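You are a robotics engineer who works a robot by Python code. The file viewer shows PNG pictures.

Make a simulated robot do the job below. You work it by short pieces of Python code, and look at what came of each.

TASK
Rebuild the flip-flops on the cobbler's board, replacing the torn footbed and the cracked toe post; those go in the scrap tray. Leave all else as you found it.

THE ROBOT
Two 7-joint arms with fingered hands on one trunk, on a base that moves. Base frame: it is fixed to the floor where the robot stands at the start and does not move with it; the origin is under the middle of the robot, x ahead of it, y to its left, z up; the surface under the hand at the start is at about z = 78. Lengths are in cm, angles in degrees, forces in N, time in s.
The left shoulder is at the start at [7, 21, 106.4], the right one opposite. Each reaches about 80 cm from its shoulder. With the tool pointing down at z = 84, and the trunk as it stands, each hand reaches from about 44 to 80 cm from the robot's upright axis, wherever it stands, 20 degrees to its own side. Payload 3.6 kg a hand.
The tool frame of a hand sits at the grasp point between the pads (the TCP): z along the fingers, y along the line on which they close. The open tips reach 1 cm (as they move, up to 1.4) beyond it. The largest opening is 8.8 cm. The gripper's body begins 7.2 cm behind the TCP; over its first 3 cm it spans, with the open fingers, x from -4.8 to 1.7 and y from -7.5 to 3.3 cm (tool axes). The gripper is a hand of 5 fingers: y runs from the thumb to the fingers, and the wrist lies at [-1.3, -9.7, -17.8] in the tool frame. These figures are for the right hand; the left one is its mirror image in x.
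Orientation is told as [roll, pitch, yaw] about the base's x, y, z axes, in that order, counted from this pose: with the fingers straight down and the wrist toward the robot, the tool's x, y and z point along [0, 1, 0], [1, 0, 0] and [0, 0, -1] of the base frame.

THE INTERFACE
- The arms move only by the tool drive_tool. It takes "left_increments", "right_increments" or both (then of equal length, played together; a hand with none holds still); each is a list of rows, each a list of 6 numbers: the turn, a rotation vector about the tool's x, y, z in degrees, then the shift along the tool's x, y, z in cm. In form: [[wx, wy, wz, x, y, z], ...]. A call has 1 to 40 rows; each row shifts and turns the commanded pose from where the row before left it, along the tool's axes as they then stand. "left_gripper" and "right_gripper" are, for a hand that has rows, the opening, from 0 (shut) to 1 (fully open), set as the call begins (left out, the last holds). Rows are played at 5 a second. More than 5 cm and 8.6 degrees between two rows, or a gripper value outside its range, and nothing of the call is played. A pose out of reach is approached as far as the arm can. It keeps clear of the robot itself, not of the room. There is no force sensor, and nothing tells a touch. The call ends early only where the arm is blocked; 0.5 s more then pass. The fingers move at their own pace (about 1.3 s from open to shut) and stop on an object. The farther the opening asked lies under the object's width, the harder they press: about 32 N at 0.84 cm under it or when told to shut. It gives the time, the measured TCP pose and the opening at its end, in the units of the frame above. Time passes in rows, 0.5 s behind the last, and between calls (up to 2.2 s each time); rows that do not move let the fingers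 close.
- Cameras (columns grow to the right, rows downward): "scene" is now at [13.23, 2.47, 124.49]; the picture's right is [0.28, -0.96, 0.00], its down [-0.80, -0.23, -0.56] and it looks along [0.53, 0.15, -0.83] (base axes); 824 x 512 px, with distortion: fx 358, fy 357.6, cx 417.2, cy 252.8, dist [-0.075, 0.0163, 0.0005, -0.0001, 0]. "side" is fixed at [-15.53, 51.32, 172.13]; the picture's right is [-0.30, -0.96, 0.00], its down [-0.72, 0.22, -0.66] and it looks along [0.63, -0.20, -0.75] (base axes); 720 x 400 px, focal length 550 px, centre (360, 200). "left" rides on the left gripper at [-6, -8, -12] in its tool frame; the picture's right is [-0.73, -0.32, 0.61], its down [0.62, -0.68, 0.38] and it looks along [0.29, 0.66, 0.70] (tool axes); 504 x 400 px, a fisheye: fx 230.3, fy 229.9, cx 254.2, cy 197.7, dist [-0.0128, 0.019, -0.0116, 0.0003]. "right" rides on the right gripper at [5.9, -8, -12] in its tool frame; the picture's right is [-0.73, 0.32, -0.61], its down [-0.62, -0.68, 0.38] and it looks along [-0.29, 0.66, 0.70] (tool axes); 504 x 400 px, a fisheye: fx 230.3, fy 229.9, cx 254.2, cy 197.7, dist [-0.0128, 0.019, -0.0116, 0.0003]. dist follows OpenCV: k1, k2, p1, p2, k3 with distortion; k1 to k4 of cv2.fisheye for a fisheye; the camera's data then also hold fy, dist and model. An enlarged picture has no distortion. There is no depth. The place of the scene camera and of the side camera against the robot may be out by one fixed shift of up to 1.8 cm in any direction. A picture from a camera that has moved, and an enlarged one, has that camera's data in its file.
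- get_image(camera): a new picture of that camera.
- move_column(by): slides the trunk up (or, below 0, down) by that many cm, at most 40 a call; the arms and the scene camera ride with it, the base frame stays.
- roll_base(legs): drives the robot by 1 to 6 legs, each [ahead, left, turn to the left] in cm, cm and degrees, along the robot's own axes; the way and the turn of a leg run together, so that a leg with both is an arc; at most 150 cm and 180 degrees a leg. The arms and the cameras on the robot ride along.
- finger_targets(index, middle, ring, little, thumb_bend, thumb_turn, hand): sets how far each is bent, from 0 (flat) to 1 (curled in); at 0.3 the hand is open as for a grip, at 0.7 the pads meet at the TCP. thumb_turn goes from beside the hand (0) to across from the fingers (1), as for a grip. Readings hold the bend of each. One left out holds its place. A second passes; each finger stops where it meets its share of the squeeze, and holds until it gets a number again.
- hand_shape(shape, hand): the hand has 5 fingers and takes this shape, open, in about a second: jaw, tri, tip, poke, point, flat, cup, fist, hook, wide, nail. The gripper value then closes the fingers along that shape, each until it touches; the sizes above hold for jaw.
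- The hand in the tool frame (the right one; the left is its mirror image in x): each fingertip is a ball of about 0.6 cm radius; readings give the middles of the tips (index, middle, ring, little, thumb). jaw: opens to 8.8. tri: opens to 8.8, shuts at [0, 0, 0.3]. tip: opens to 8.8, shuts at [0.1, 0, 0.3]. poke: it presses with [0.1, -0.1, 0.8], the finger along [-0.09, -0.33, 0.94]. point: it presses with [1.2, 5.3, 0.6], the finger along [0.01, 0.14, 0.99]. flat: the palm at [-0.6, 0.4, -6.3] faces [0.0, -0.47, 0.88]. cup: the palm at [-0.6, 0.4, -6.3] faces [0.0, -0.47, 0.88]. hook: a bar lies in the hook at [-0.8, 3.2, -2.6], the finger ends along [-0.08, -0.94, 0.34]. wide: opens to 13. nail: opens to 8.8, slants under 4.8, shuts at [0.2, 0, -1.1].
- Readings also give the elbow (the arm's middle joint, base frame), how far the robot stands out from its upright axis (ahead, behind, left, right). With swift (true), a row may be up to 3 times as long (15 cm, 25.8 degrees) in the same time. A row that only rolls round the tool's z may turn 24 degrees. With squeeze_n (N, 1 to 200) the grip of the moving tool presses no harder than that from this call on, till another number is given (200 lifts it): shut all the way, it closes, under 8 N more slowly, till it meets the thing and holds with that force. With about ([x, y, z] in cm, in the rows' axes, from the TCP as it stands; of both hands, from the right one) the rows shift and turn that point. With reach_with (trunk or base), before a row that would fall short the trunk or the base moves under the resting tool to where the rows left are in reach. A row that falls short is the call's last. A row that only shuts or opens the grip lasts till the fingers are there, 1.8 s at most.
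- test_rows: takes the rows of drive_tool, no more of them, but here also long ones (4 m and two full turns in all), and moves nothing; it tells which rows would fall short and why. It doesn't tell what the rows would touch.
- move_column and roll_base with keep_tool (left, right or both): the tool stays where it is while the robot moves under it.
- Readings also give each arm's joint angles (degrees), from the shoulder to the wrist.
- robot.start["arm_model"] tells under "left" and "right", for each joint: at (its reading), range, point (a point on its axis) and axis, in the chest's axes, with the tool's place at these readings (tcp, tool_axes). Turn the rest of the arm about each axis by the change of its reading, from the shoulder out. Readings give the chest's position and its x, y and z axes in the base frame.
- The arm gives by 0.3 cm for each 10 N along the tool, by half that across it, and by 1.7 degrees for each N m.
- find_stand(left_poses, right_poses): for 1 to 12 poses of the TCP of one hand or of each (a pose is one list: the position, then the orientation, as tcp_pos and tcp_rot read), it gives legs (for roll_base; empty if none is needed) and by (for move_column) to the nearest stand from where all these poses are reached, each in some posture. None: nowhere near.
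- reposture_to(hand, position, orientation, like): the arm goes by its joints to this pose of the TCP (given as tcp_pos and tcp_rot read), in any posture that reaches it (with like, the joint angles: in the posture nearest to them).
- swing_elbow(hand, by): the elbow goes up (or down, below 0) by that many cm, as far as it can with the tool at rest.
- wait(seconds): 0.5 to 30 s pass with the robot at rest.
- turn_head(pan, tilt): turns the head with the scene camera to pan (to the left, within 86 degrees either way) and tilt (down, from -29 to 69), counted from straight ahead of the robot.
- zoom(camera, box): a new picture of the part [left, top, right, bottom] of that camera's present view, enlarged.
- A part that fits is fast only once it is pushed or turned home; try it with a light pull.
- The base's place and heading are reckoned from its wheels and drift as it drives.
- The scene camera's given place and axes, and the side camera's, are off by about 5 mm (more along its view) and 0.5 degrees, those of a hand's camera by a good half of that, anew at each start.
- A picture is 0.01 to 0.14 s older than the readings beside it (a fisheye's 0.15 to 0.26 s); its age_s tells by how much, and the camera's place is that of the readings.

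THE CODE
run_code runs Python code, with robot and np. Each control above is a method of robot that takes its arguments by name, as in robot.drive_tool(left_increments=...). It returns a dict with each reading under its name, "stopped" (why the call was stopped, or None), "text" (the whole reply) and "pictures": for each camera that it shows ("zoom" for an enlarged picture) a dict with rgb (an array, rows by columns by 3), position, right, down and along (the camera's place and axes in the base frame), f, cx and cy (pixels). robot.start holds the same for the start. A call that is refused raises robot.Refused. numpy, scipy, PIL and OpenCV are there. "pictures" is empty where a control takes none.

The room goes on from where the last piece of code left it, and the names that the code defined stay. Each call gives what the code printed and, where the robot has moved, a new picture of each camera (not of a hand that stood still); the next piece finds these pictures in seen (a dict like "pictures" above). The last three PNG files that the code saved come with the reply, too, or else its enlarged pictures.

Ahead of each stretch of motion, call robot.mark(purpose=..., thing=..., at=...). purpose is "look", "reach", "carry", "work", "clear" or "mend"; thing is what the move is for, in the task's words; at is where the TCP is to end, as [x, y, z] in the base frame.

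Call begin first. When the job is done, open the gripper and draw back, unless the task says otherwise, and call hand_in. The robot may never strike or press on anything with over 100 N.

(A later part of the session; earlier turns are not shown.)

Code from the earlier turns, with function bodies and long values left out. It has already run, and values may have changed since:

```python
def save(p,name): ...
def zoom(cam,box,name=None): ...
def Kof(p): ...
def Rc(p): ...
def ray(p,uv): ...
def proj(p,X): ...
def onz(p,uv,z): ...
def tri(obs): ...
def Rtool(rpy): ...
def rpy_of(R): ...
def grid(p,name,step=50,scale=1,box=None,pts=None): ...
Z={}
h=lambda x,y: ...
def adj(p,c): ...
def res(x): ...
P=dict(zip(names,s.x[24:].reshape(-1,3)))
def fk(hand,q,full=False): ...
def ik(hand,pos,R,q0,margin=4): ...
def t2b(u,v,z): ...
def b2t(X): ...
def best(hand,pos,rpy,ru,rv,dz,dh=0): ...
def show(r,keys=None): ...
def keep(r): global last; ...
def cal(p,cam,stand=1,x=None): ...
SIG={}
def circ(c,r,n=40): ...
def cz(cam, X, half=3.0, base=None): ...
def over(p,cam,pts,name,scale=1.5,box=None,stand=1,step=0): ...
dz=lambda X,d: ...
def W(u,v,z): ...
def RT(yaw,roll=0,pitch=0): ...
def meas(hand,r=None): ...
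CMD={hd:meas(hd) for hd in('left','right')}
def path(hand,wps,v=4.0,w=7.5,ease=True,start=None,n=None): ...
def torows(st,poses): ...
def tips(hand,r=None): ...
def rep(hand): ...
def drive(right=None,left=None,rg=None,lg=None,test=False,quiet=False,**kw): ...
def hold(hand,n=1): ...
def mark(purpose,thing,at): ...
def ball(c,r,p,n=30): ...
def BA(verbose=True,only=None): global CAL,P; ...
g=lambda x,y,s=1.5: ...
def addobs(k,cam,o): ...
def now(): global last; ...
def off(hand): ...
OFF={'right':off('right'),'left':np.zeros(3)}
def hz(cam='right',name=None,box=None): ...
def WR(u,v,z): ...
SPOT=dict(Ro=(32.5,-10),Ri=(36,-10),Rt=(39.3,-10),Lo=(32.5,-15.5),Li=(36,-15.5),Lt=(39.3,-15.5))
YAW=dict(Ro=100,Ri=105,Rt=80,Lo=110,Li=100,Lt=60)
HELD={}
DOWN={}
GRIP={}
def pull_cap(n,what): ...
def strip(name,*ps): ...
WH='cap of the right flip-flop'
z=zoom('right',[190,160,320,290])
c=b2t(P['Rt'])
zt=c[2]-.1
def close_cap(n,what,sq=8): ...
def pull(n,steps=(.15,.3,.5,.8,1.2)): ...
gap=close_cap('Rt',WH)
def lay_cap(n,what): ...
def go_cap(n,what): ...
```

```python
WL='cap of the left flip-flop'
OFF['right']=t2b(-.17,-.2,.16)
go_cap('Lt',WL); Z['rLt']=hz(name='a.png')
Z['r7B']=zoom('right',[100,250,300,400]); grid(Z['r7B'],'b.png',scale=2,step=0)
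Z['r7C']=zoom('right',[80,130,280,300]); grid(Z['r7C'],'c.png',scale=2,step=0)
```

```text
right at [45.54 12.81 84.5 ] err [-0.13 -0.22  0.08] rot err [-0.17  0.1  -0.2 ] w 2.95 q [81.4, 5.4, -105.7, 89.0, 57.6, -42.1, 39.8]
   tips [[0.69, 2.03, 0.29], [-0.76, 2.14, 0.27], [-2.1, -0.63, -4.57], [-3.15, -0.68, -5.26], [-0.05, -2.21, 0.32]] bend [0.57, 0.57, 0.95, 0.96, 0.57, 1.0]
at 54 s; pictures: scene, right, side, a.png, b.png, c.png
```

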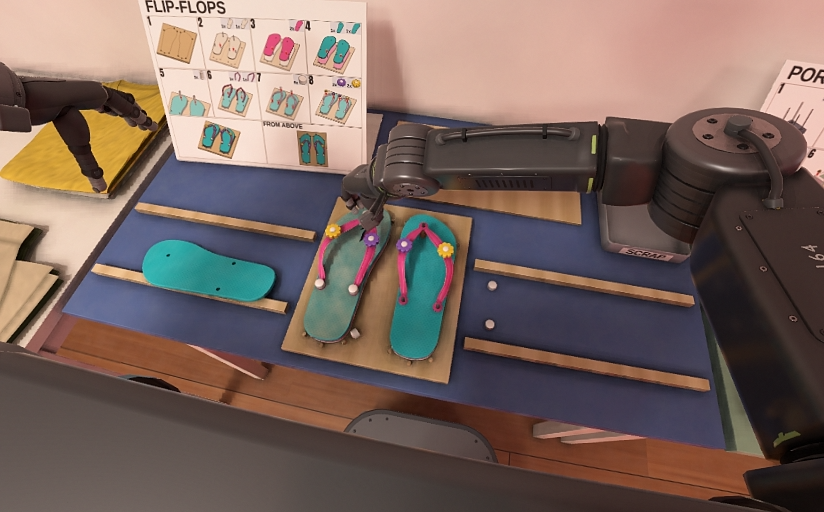

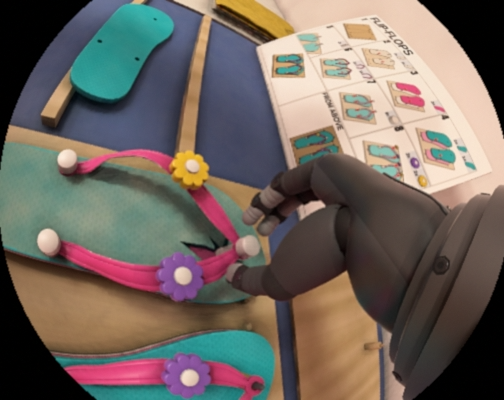

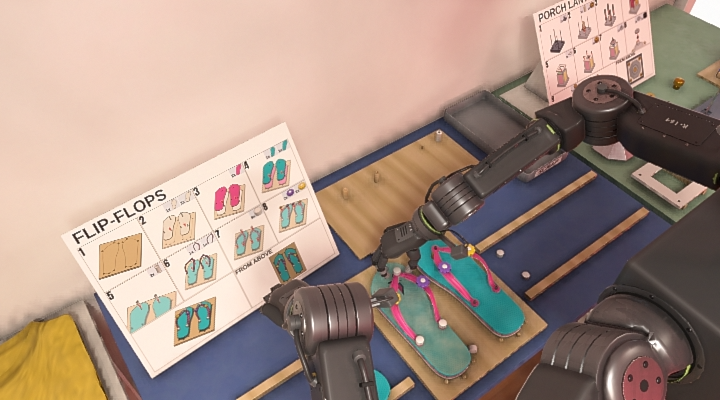

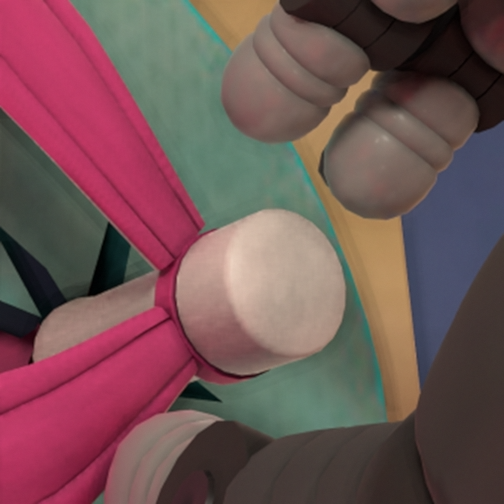

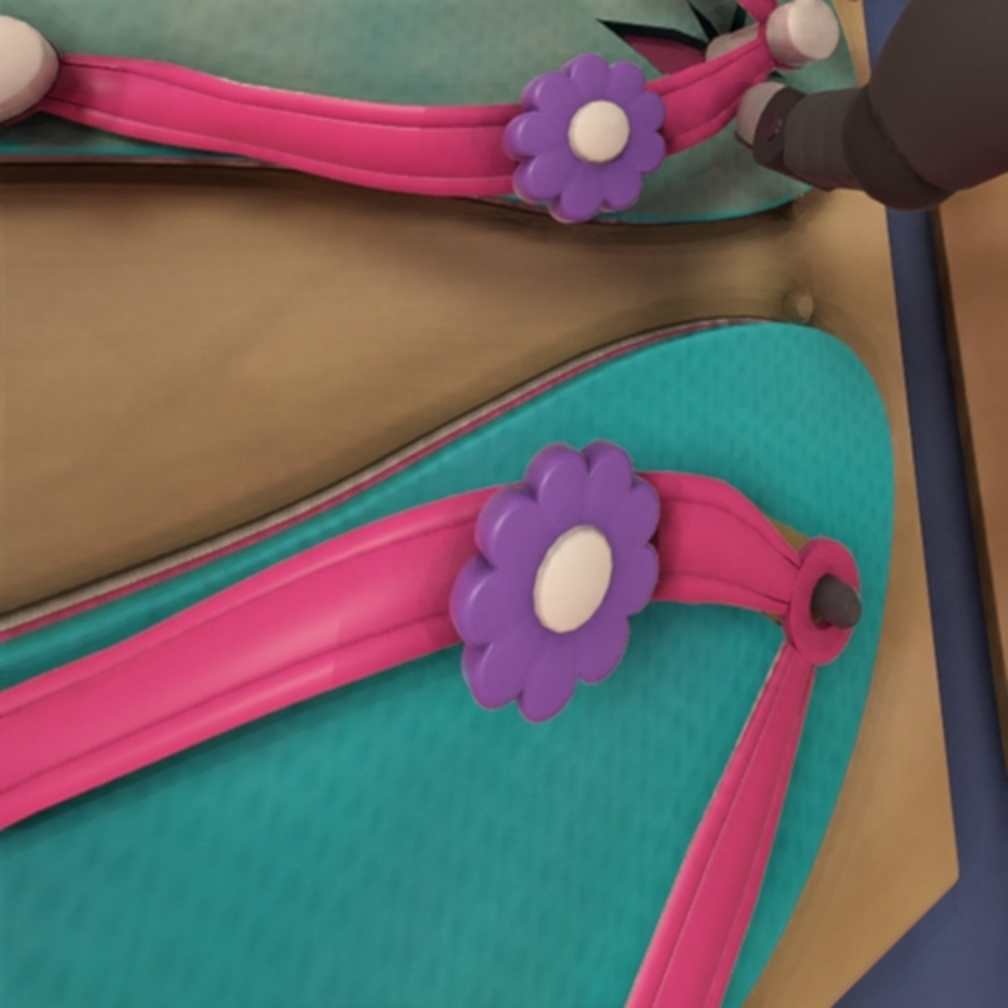

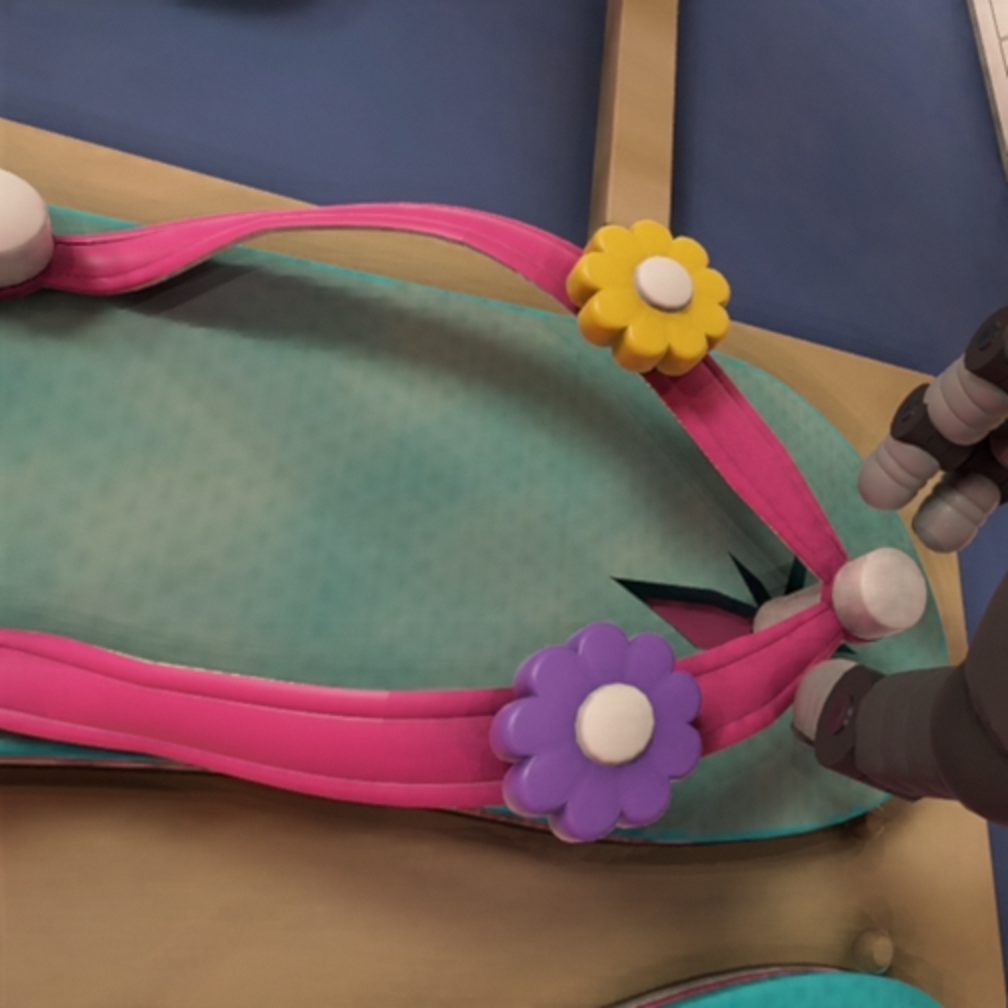

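```python
Z['r7D']=zoom('right',[60,0,185,110])
def gapr():
    t=np.array(last['right_fingertips']); return min(t[0,1],t[1,1])-t[4,1]
def close_cap(n,what,sq=8,g_=.055):
    c=b2t(CMD['right'][0]+OFF['right'])
    mark('work',what,W(c[0],c[1],c[2]+1.2))
    drive(right=hold('right',1),rg=g_,squeeze_n=sq); GRIP[n]=(CMD['right'],dict(last),hz())
    return gapr()
gap=close_cap('Lt',WL); print(gap)
if gap>1.65: print(pull('Lt')); strip('a.png',GRIP['Lt'][2],HELD['Lt'])
else: strip('a.png',GRIP['Lt'][2])
grid(Z['r7D'],'b.png',scale=2,step=0)
```

```text
right at [45.53 12.76 84.51] err [-0.13 -0.28  0.09] rot err [-0.17  0.1  -0.2 ] w 0.89 q [81.3, 5.4, -105.7, 89.0, 57.6, -42.1, 39.8]
   tips [[0.78, 0.88, 0.36], [-0.66, 0.95, 0.23], [-2.16, -0.56, -5.1], [-3.01, -0.77, -5.58], [0.05, -1.03, 0.28]] bend [0.67, 0.67, 0.98, 0.99, 0.66, 1.0]
1.9100000000000001
right at [45.48 12.89 85.78] err [-0.18 -0.14  0.16] rot err [-0.17  0.1  -0.2 ] w 0.82 q [82.5, 5.6, -104.9, 90.1, 58.7, -43.2, 39.7]
   tips [[0.78, 0.88, 0.36], [-0.8, 0.92, 0.3], [-2.08, -0.43, -5.48], [-3.12, -0.44, -5.96], [-0.04, -0.93, 0.23]] bend [0.67, 0.67, 1.0, 1.0, 0.66, 1.0]
1.81
at 57 s; pictures: scene, right, side, a.png, b.png
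```

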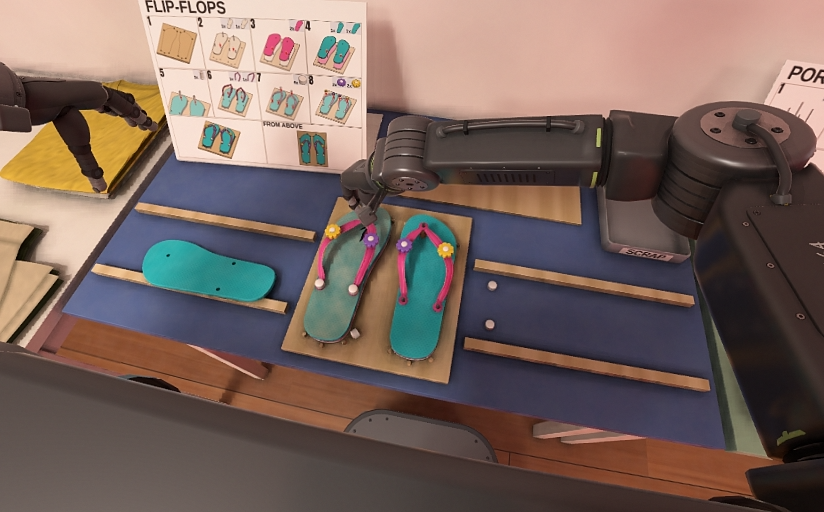

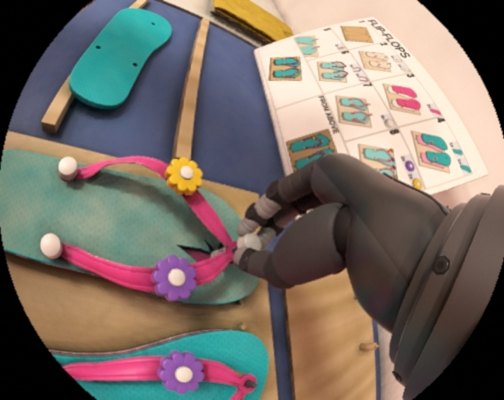

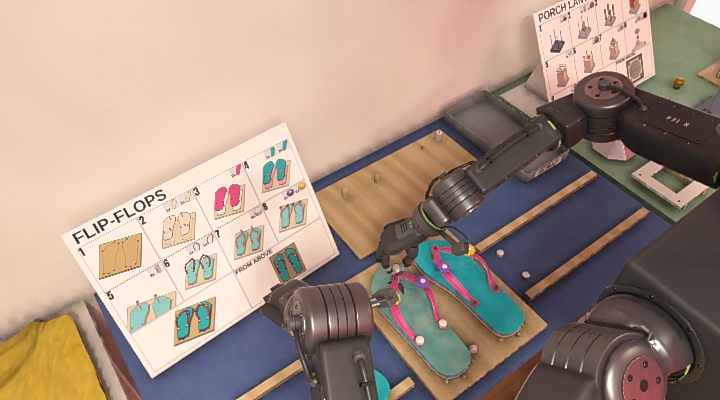

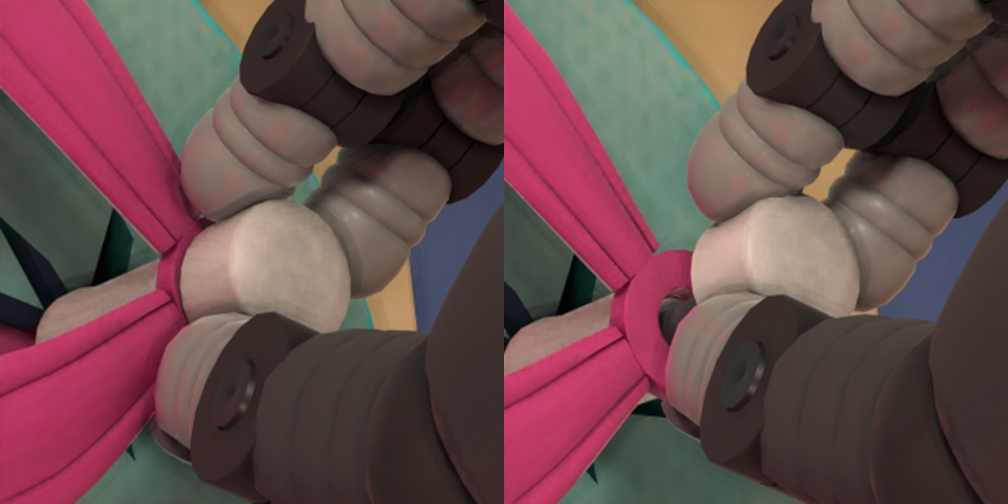

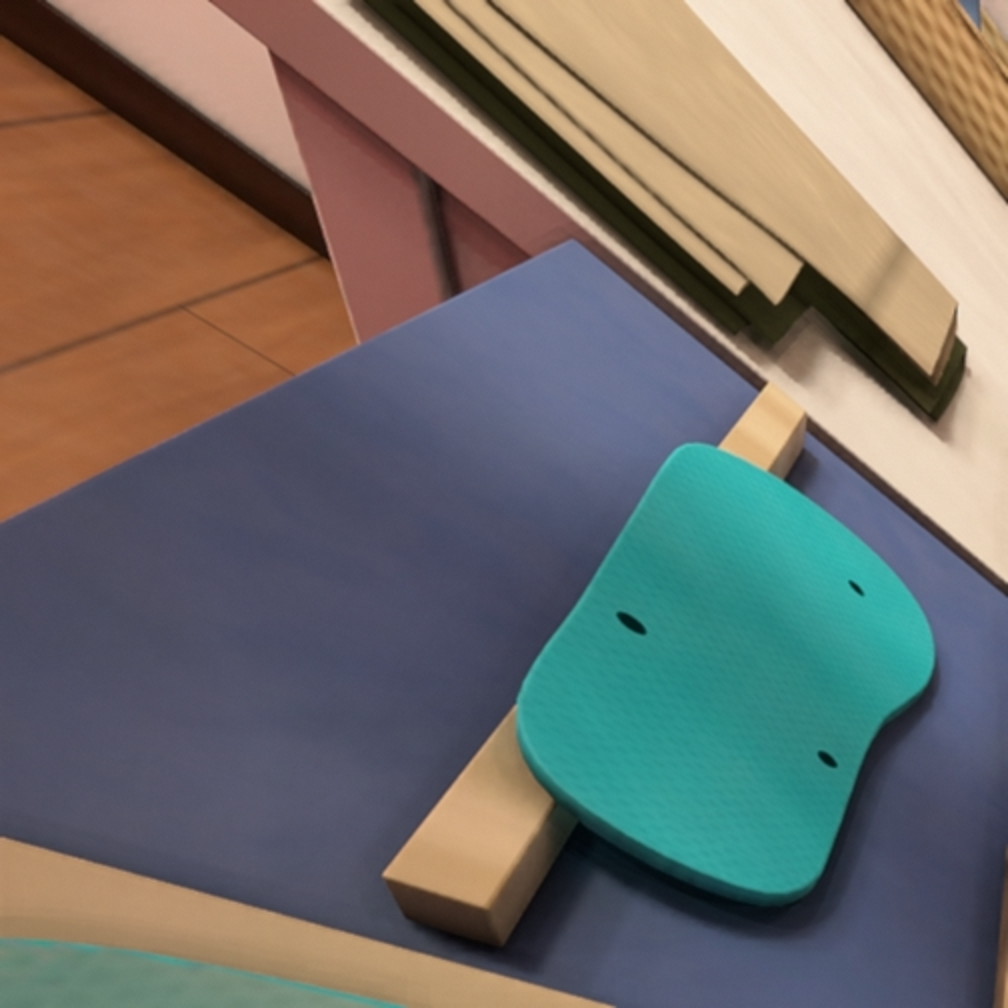

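```python
lay_cap('Lt',WL)
go_cap('Li',WL); Z['rLi']=hz()
strip('a.png',DOWN['Lt'][3],DOWN['Lt'][2],Z['rLi'])
Z['r8B']=zoom('right',[120,290,300,400]); grid(Z['r8B'],'b.png',scale=2,step=0)
Z['r8C']=zoom('right',[120,160,200,240]); grid(Z['r8C'],'c.png',scale=2,step=0)
```

```text
right at [ 39.15 -15.48  79.07] err [-0.32 -0.18  0.23] rot err [-0.2  0.1  0.1] w 0.76 q [78.2, 53.0, -113.4, 110.1, 100.2, -32.0, -47.6]
   tips [[0.68, 0.77, 0.36], [-0.8, 0.92, 0.3], [-2.08, -0.43, -5.48], [-3.12, -0.44, -5.96], [-0.21, -0.88, 0.22]] bend [0.68, 0.67, 1.0, 1.0, 0.67, 1.0]
right at [32.83 12.04 82.02] err [-0.19 -0.17  0.19] rot err [0.03 0.41 0.1 ] w 2.92 q [80.5, 6.8, -111.4, 100.6, 77.8, -33.0, -2.9]
   tips [[0.74, 1.96, 0.3], [-0.74, 1.99, 0.27], [-2.13, -0.58, -4.65], [-3.08, -0.8, -5.15], [-0.02, -2.13, 0.18]] bend [0.57, 0.57, 0.95, 0.96, 0.57, 1.0]
at 64 s; pictures: scene, right, side, a.png, b.png, c.png
```

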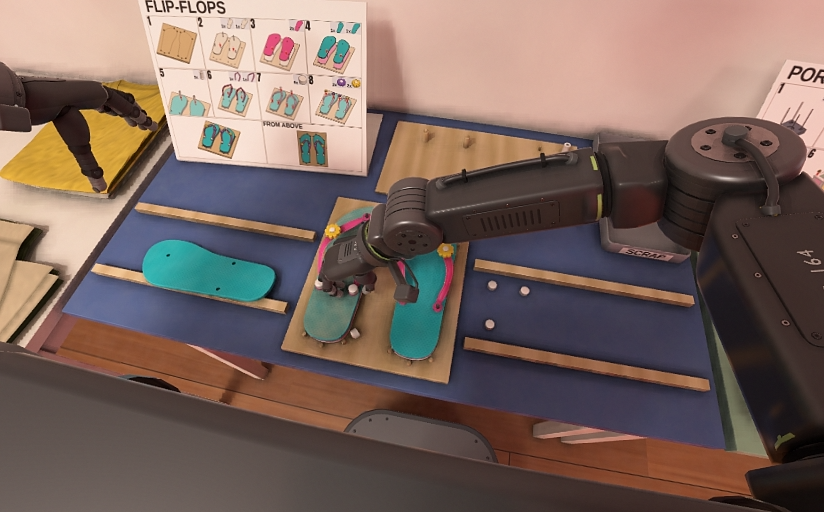

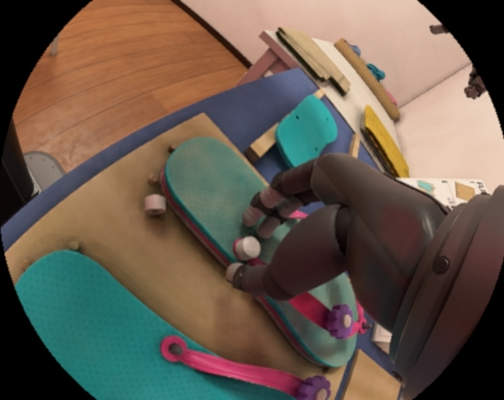

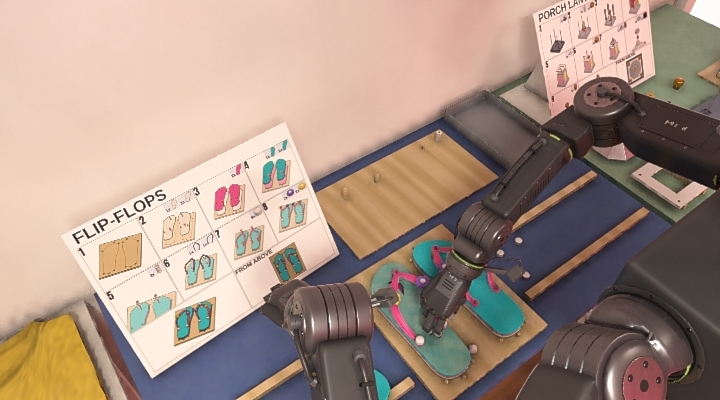

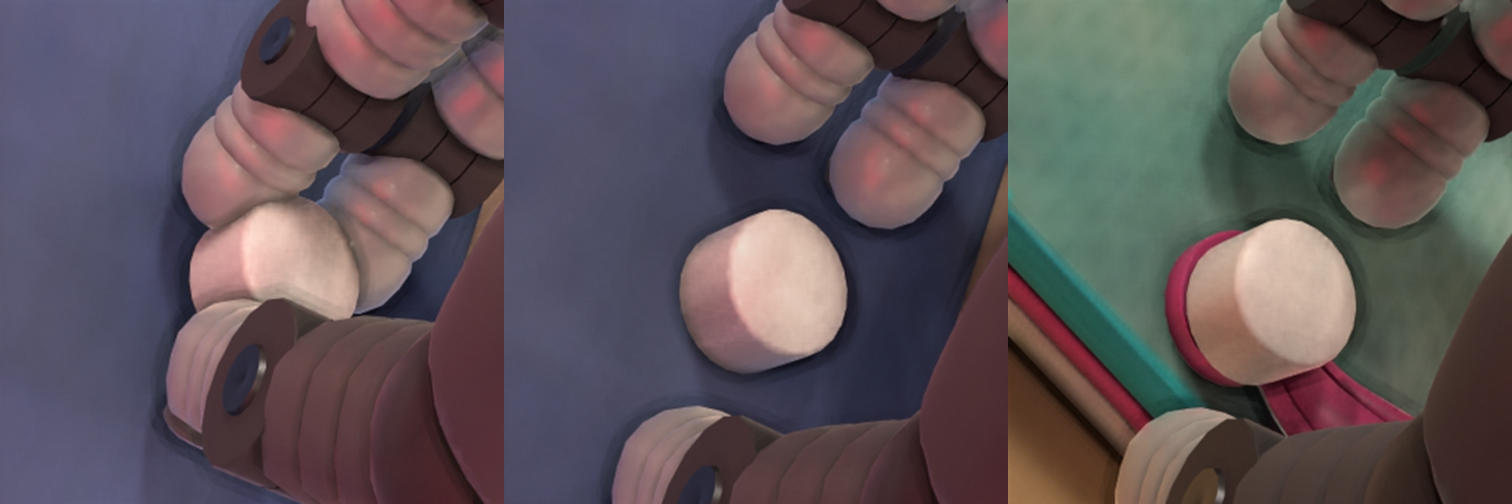

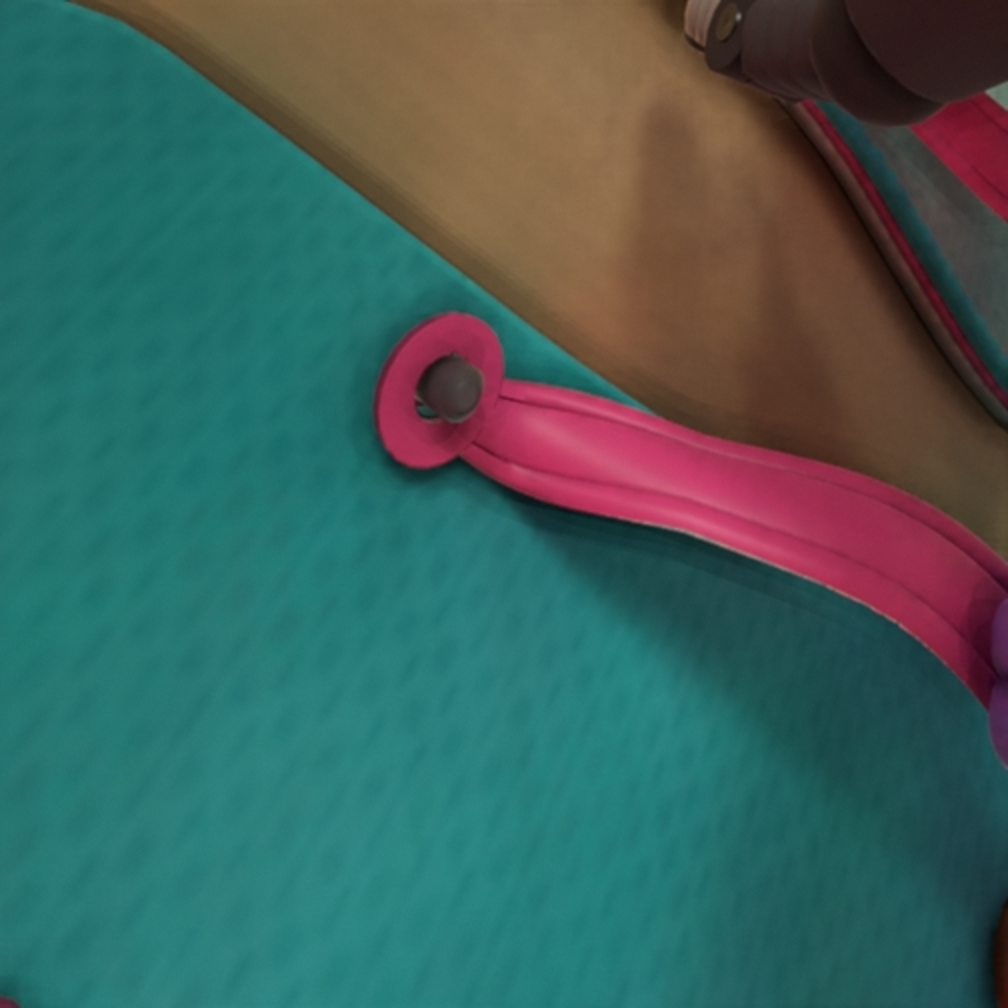

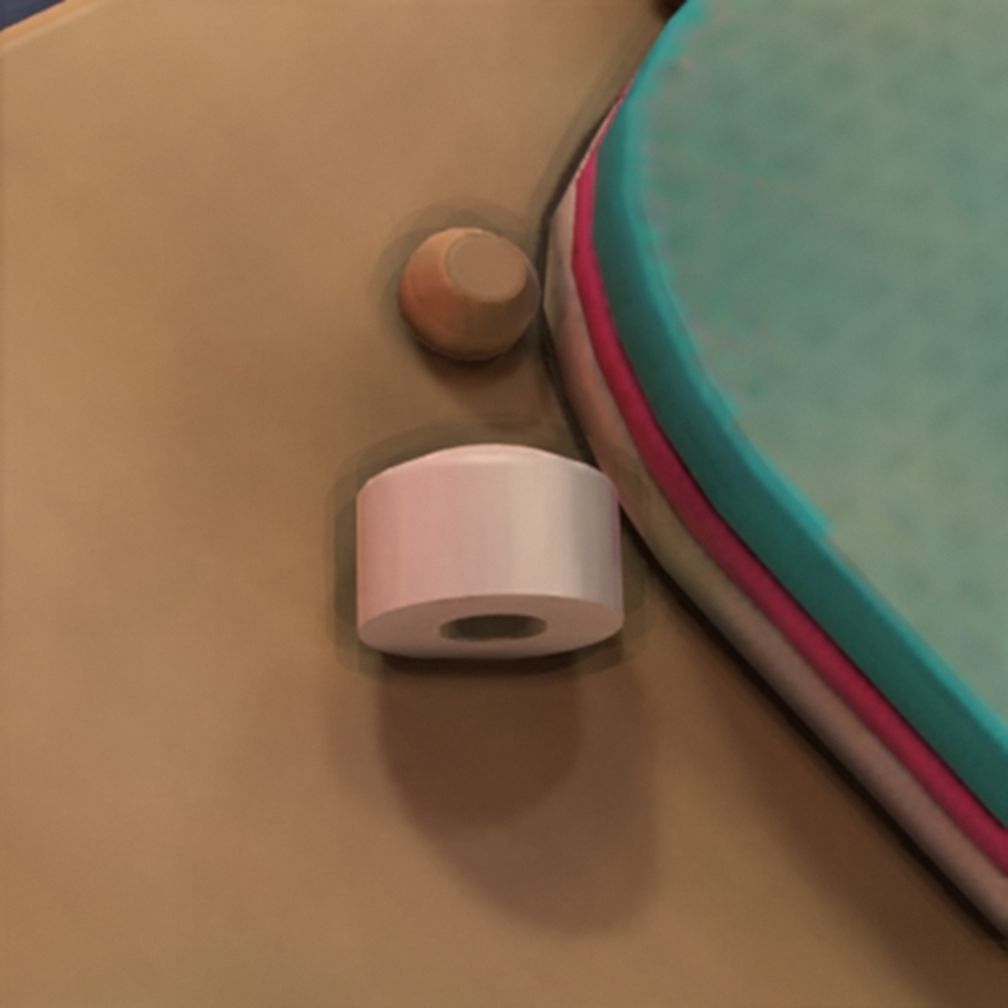

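```python
def img2tool(du,dv,f=107.):
    return np.r_[np.linalg.solve([[-.73,.32],[-.62,-.68]],np.array([du,dv])/f),0]
def close_cap(n,what,uv=None,sq=8,g_=.055,nom=(285,272)):
    p,R=CMD['right']
    if uv is not None: p=p+R@img2tool(uv[0]-nom[0],uv[1]-nom[1])
    mark('work',what,dz(p+OFF['right'],1.2))
    drive(right=[(p,R)]*4,rg=g_,squeeze_n=sq); GRIP[n]=(CMD['right'],dict(last),hz())
    return gapr()
gap=close_cap('Li',WL,(288,292)); print(gap)
if gap>1.65: print(pull('Li')); strip('a.png',GRIP['Li'][2],HELD['Li'])
else: strip('a.png',GRIP['Li'][2])
```

```text
right at [32.92 11.84 81.95] err [-0.24 -0.22  0.12] rot err [0.03 0.41 0.1 ] w 1.3 q [80.5, 7.0, -111.5, 100.5, 78.1, -32.9, -3.4]
   tips [[0.66, 1.03, 0.28], [-0.85, 1.03, 0.15], [-2.01, -0.63, -4.86], [-2.99, -0.7, -5.45], [-0.02, -0.97, 0.14]] bend [0.67, 0.67, 0.97, 0.98, 0.64, 1.0]
2.0
right at [32.84 11.87 83.22] err [-0.32 -0.19  0.19] rot err [0.05 0.31 0.1 ] w 0.99 q [81.7, 7.3, -110.5, 101.8, 78.7, -33.9, -2.7]
   tips [[0.64, 0.93, 0.27], [-0.8, 1.0, 0.27], [-2.09, -0.49, -5.51], [-3.07, -0.49, -5.84], [-0.03, -0.95, 0.25]] bend [0.68, 0.67, 1.0, 1.0, 0.66, 1.0]
1.88
at 67 s; pictures: scene, right, side, a.png
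```

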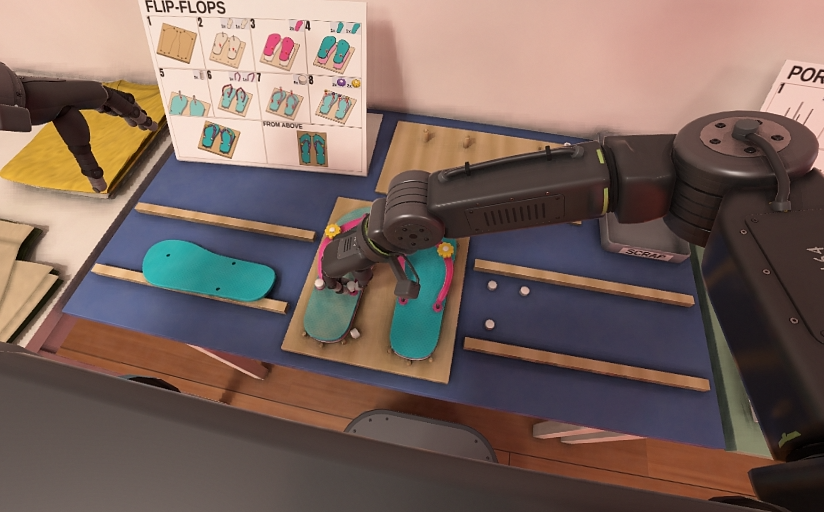

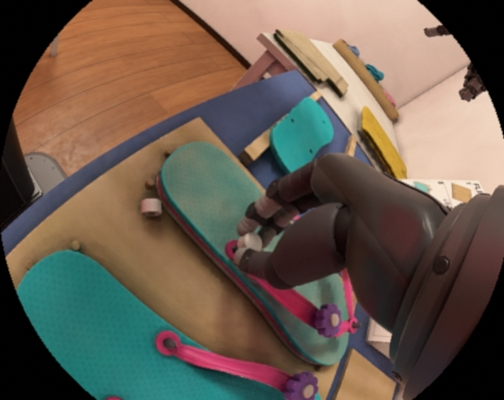

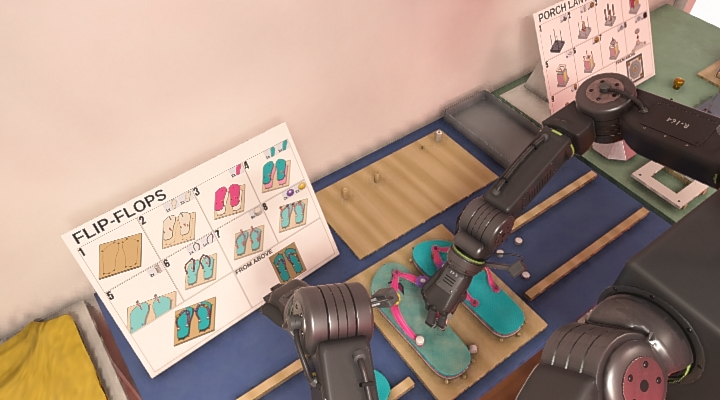

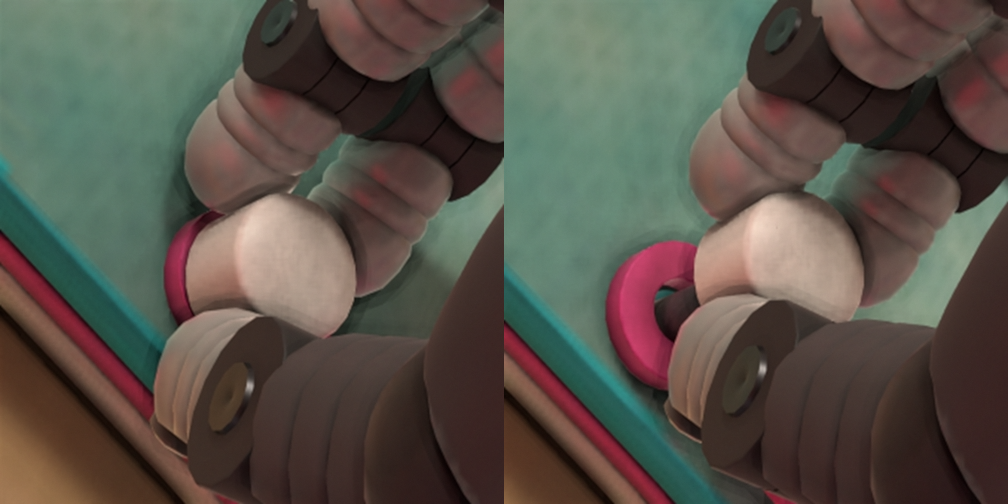

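```python
lay_cap('Li',WL)
go_cap('Lo',WL); Z['rLo']=hz()
strip('a.png',DOWN['Li'][3],DOWN['Li'][2],Z['rLo'])
Z['r9B']=zoom('right',[150,270,250,370]); grid(Z['r9B'],'b.png',scale=2,step=0)
Z['r9C']=zoom('right',[220,80,360,220]); grid(Z['r9C'],'c.png',scale=2,step=0)
```

```text
right at [ 35.88 -15.45  78.96] err [-0.29 -0.15  0.12] rot err [0.03 0.41 0.1 ] w 0.99 q [76.7, 54.1, -112.9, 113.0, 102.5, -36.2, -57.3]
   tips [[0.64, 0.93, 0.27], [-0.8, 1.0, 0.27], [-2.09, -0.49, -5.51], [-3.07, -0.49, -5.84], [-0.03, -0.95, 0.25]] bend [0.68, 0.67, 1.0, 1.0, 0.66, 1.0]
right at [32.8  17.46 81.88] err [-0.14 -0.27  0.07] rot err [-0.06 -0.13 -0.3 ] w 2.96 q [72.1, -2.2, -101.8, 86.4, 87.3, -43.5, -24.9]
   tips [[0.67, 2.05, 0.35], [-0.72, 2.0, 0.37], [-2.1, -0.57, -4.61], [-2.98, -0.69, -5.22], [-0.09, -2.08, 0.18]] bend [0.57, 0.57, 0.95, 0.96, 0.56, 1.0]
at 75 s; pictures: scene, right, side, a.png, b.png, c.png
```

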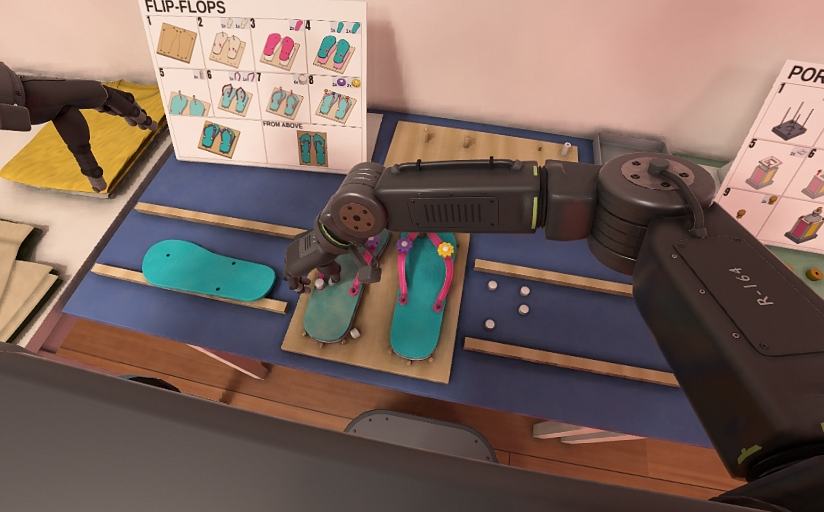

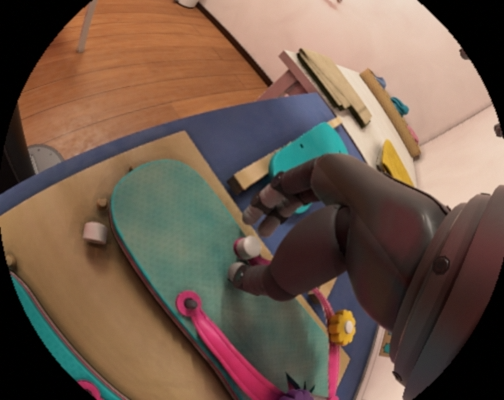

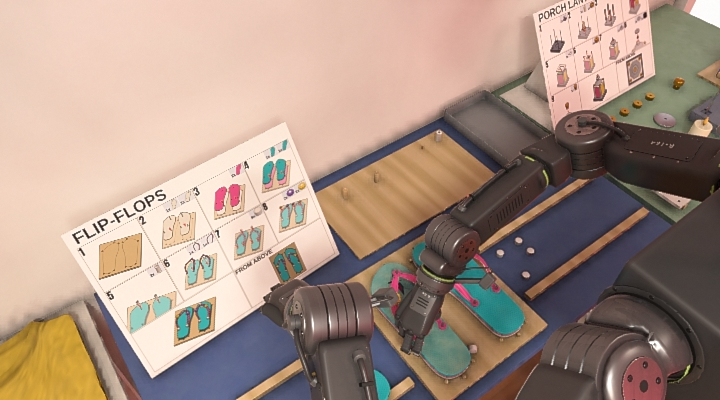

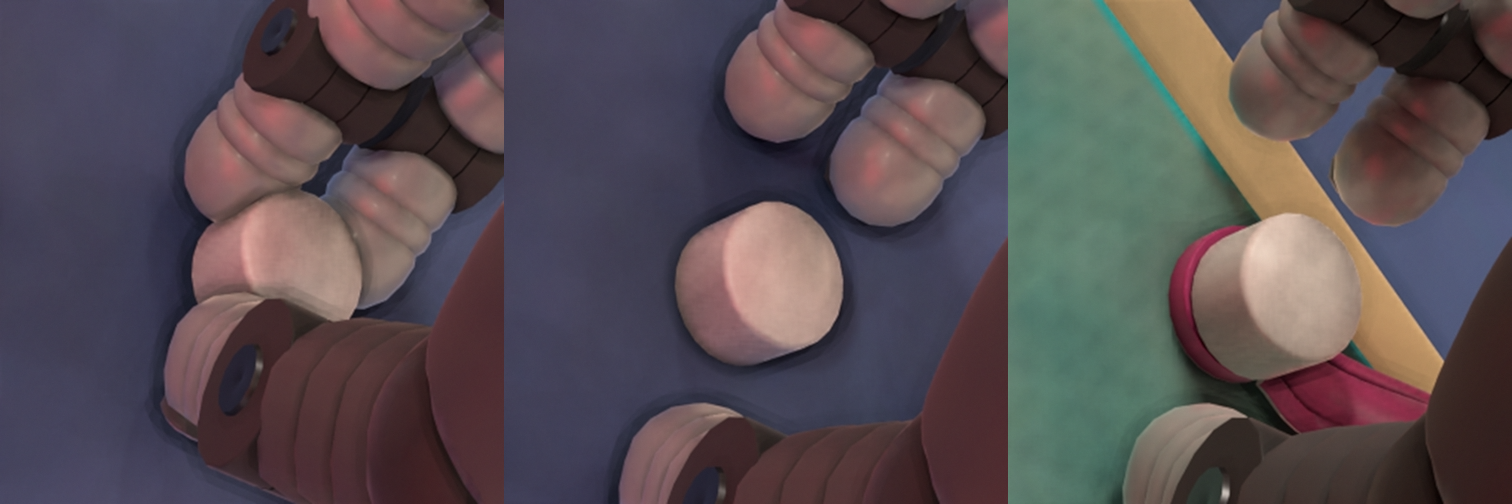

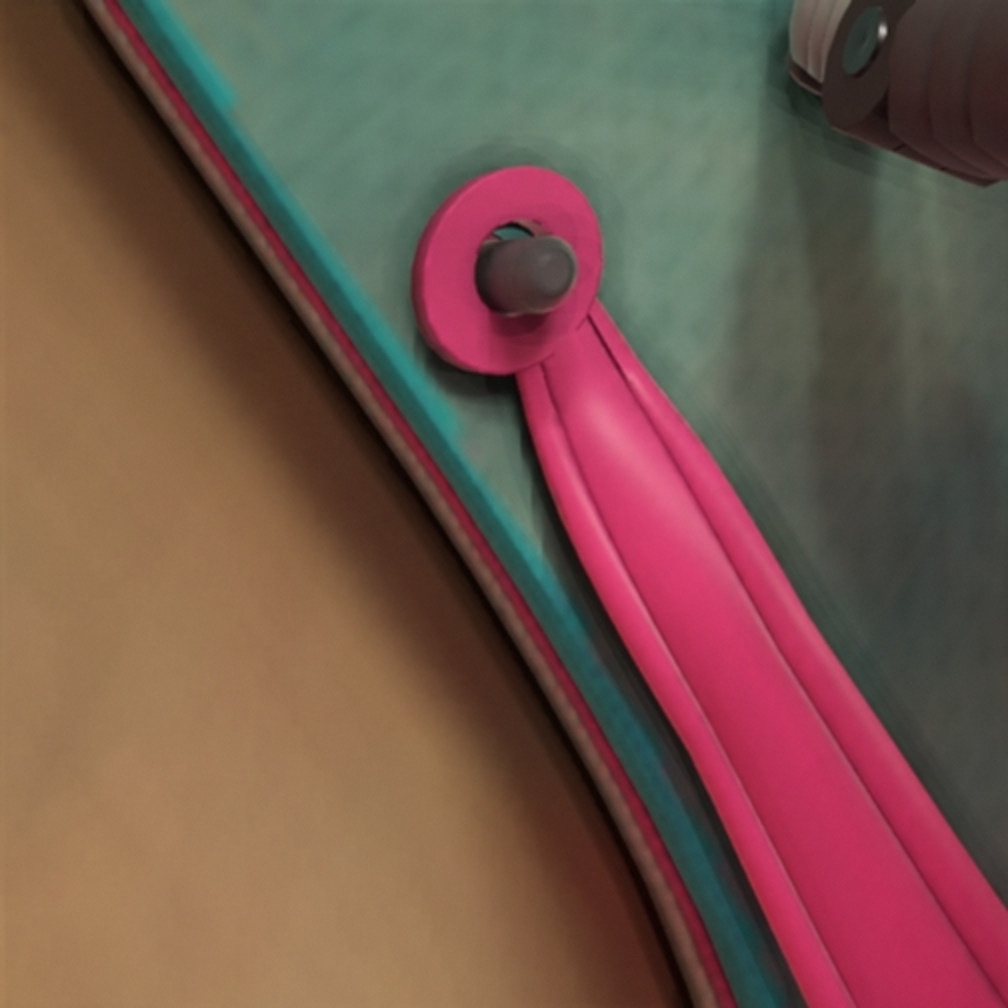

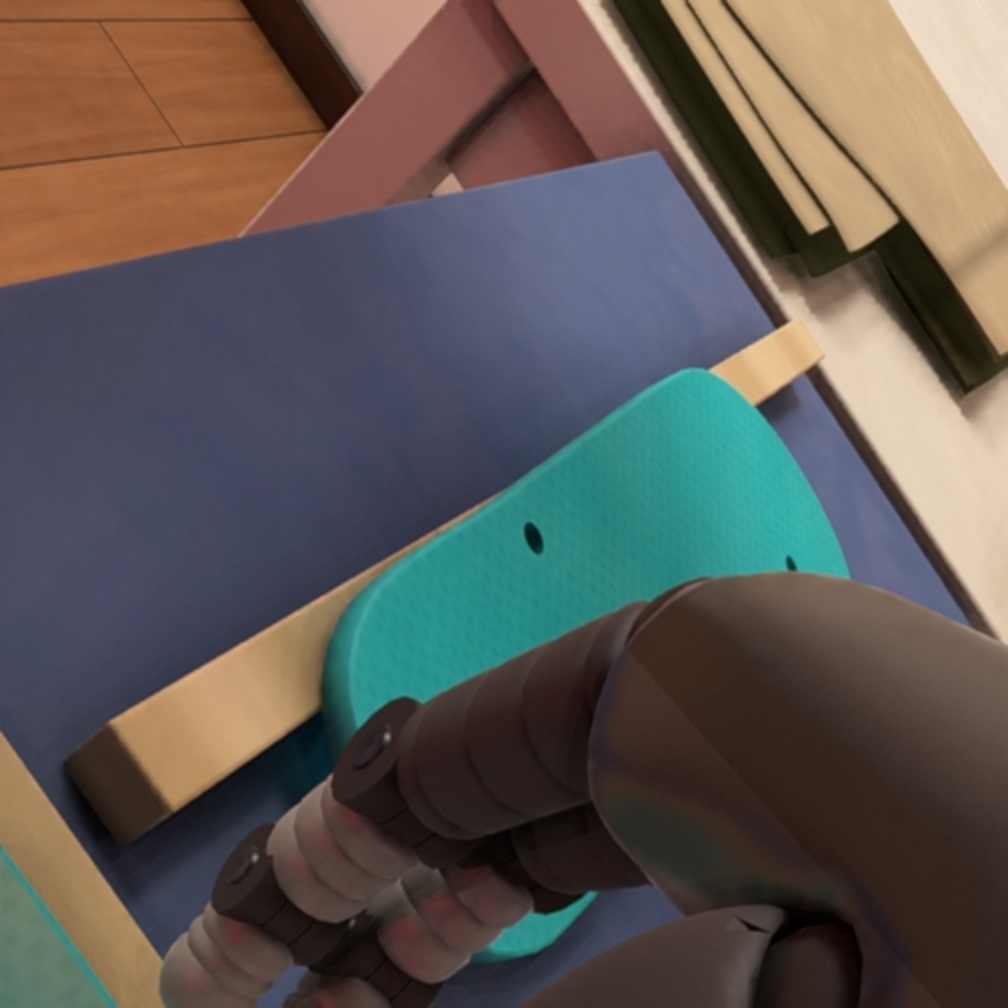

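```python
Z['r9D']=zoom('right',[65,190,135,260])
gap=close_cap('Lo',WL,(288,285)); print(gap)
if gap>1.65:
    gap=pull('Lo'); print(gap)
    if gap>1.65:
        lay_cap('Lo',WL); strip('a.png',HELD['Lo'],DOWN['Lo'][3],DOWN['Lo'][2])
Z['sL2']=zoom('scene',[330,315,380,350]); save(Z['sL2'],'b.png'); grid(Z['r9D'],'c.png',scale=2,step=0)
```

```text
right at [32.88 17.48 81.88] err [-0.17 -0.18  0.07] rot err [-0.06 -0.13 -0.3 ] w 1.28 q [70.9, -1.8, -100.4, 86.3, 86.2, -44.9, -25.3]
   tips [[0.71, 1.02, 0.16], [-0.76, 1.06, 0.2], [-2.13, -0.6, -5.04], [-2.96, -0.71, -5.56], [-0.02, -0.96, 0.24]] bend [0.67, 0.68, 0.97, 0.99, 0.65, 1.0]
1.98
right at [32.79 17.56 83.13] err [-0.26 -0.1   0.12] rot err [-0.06 -0.13 -0.3 ] w 0.93 q [69.6, -1.3, -96.7, 87.7, 84.0, -48.6, -24.4]
   tips [[0.65, 1.01, 0.26], [-0.83, 0.91, 0.33], [-2.09, -0.42, -5.53], [-3.15, -0.48, -5.89], [0.01, -0.87, 0.17]] bend [0.66, 0.67, 1.0, 1.0, 0.66, 1.0]
1.78
right at [ 32.6  -15.66  79.11] err [-0.07 -0.36  0.27] rot err [ 0.02 -0.1  -0.1 ] w 0.86 q [63.5, 59.5, -99.4, 120.5, 89.6, -41.4, -49.4]
   tips [[0.76, 0.91, 0.32], [-0.69, 1.0, 0.34], [-2.09, -0.42, -5.53], [-3.15, -0.48, -5.89], [-0.07, -1.03, 0.25]] bend [0.67, 0.67, 1.0, 1.0, 0.66, 1.0]
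at 83 s; pictures: scene, right, side, a.png, b.png, c.png
```

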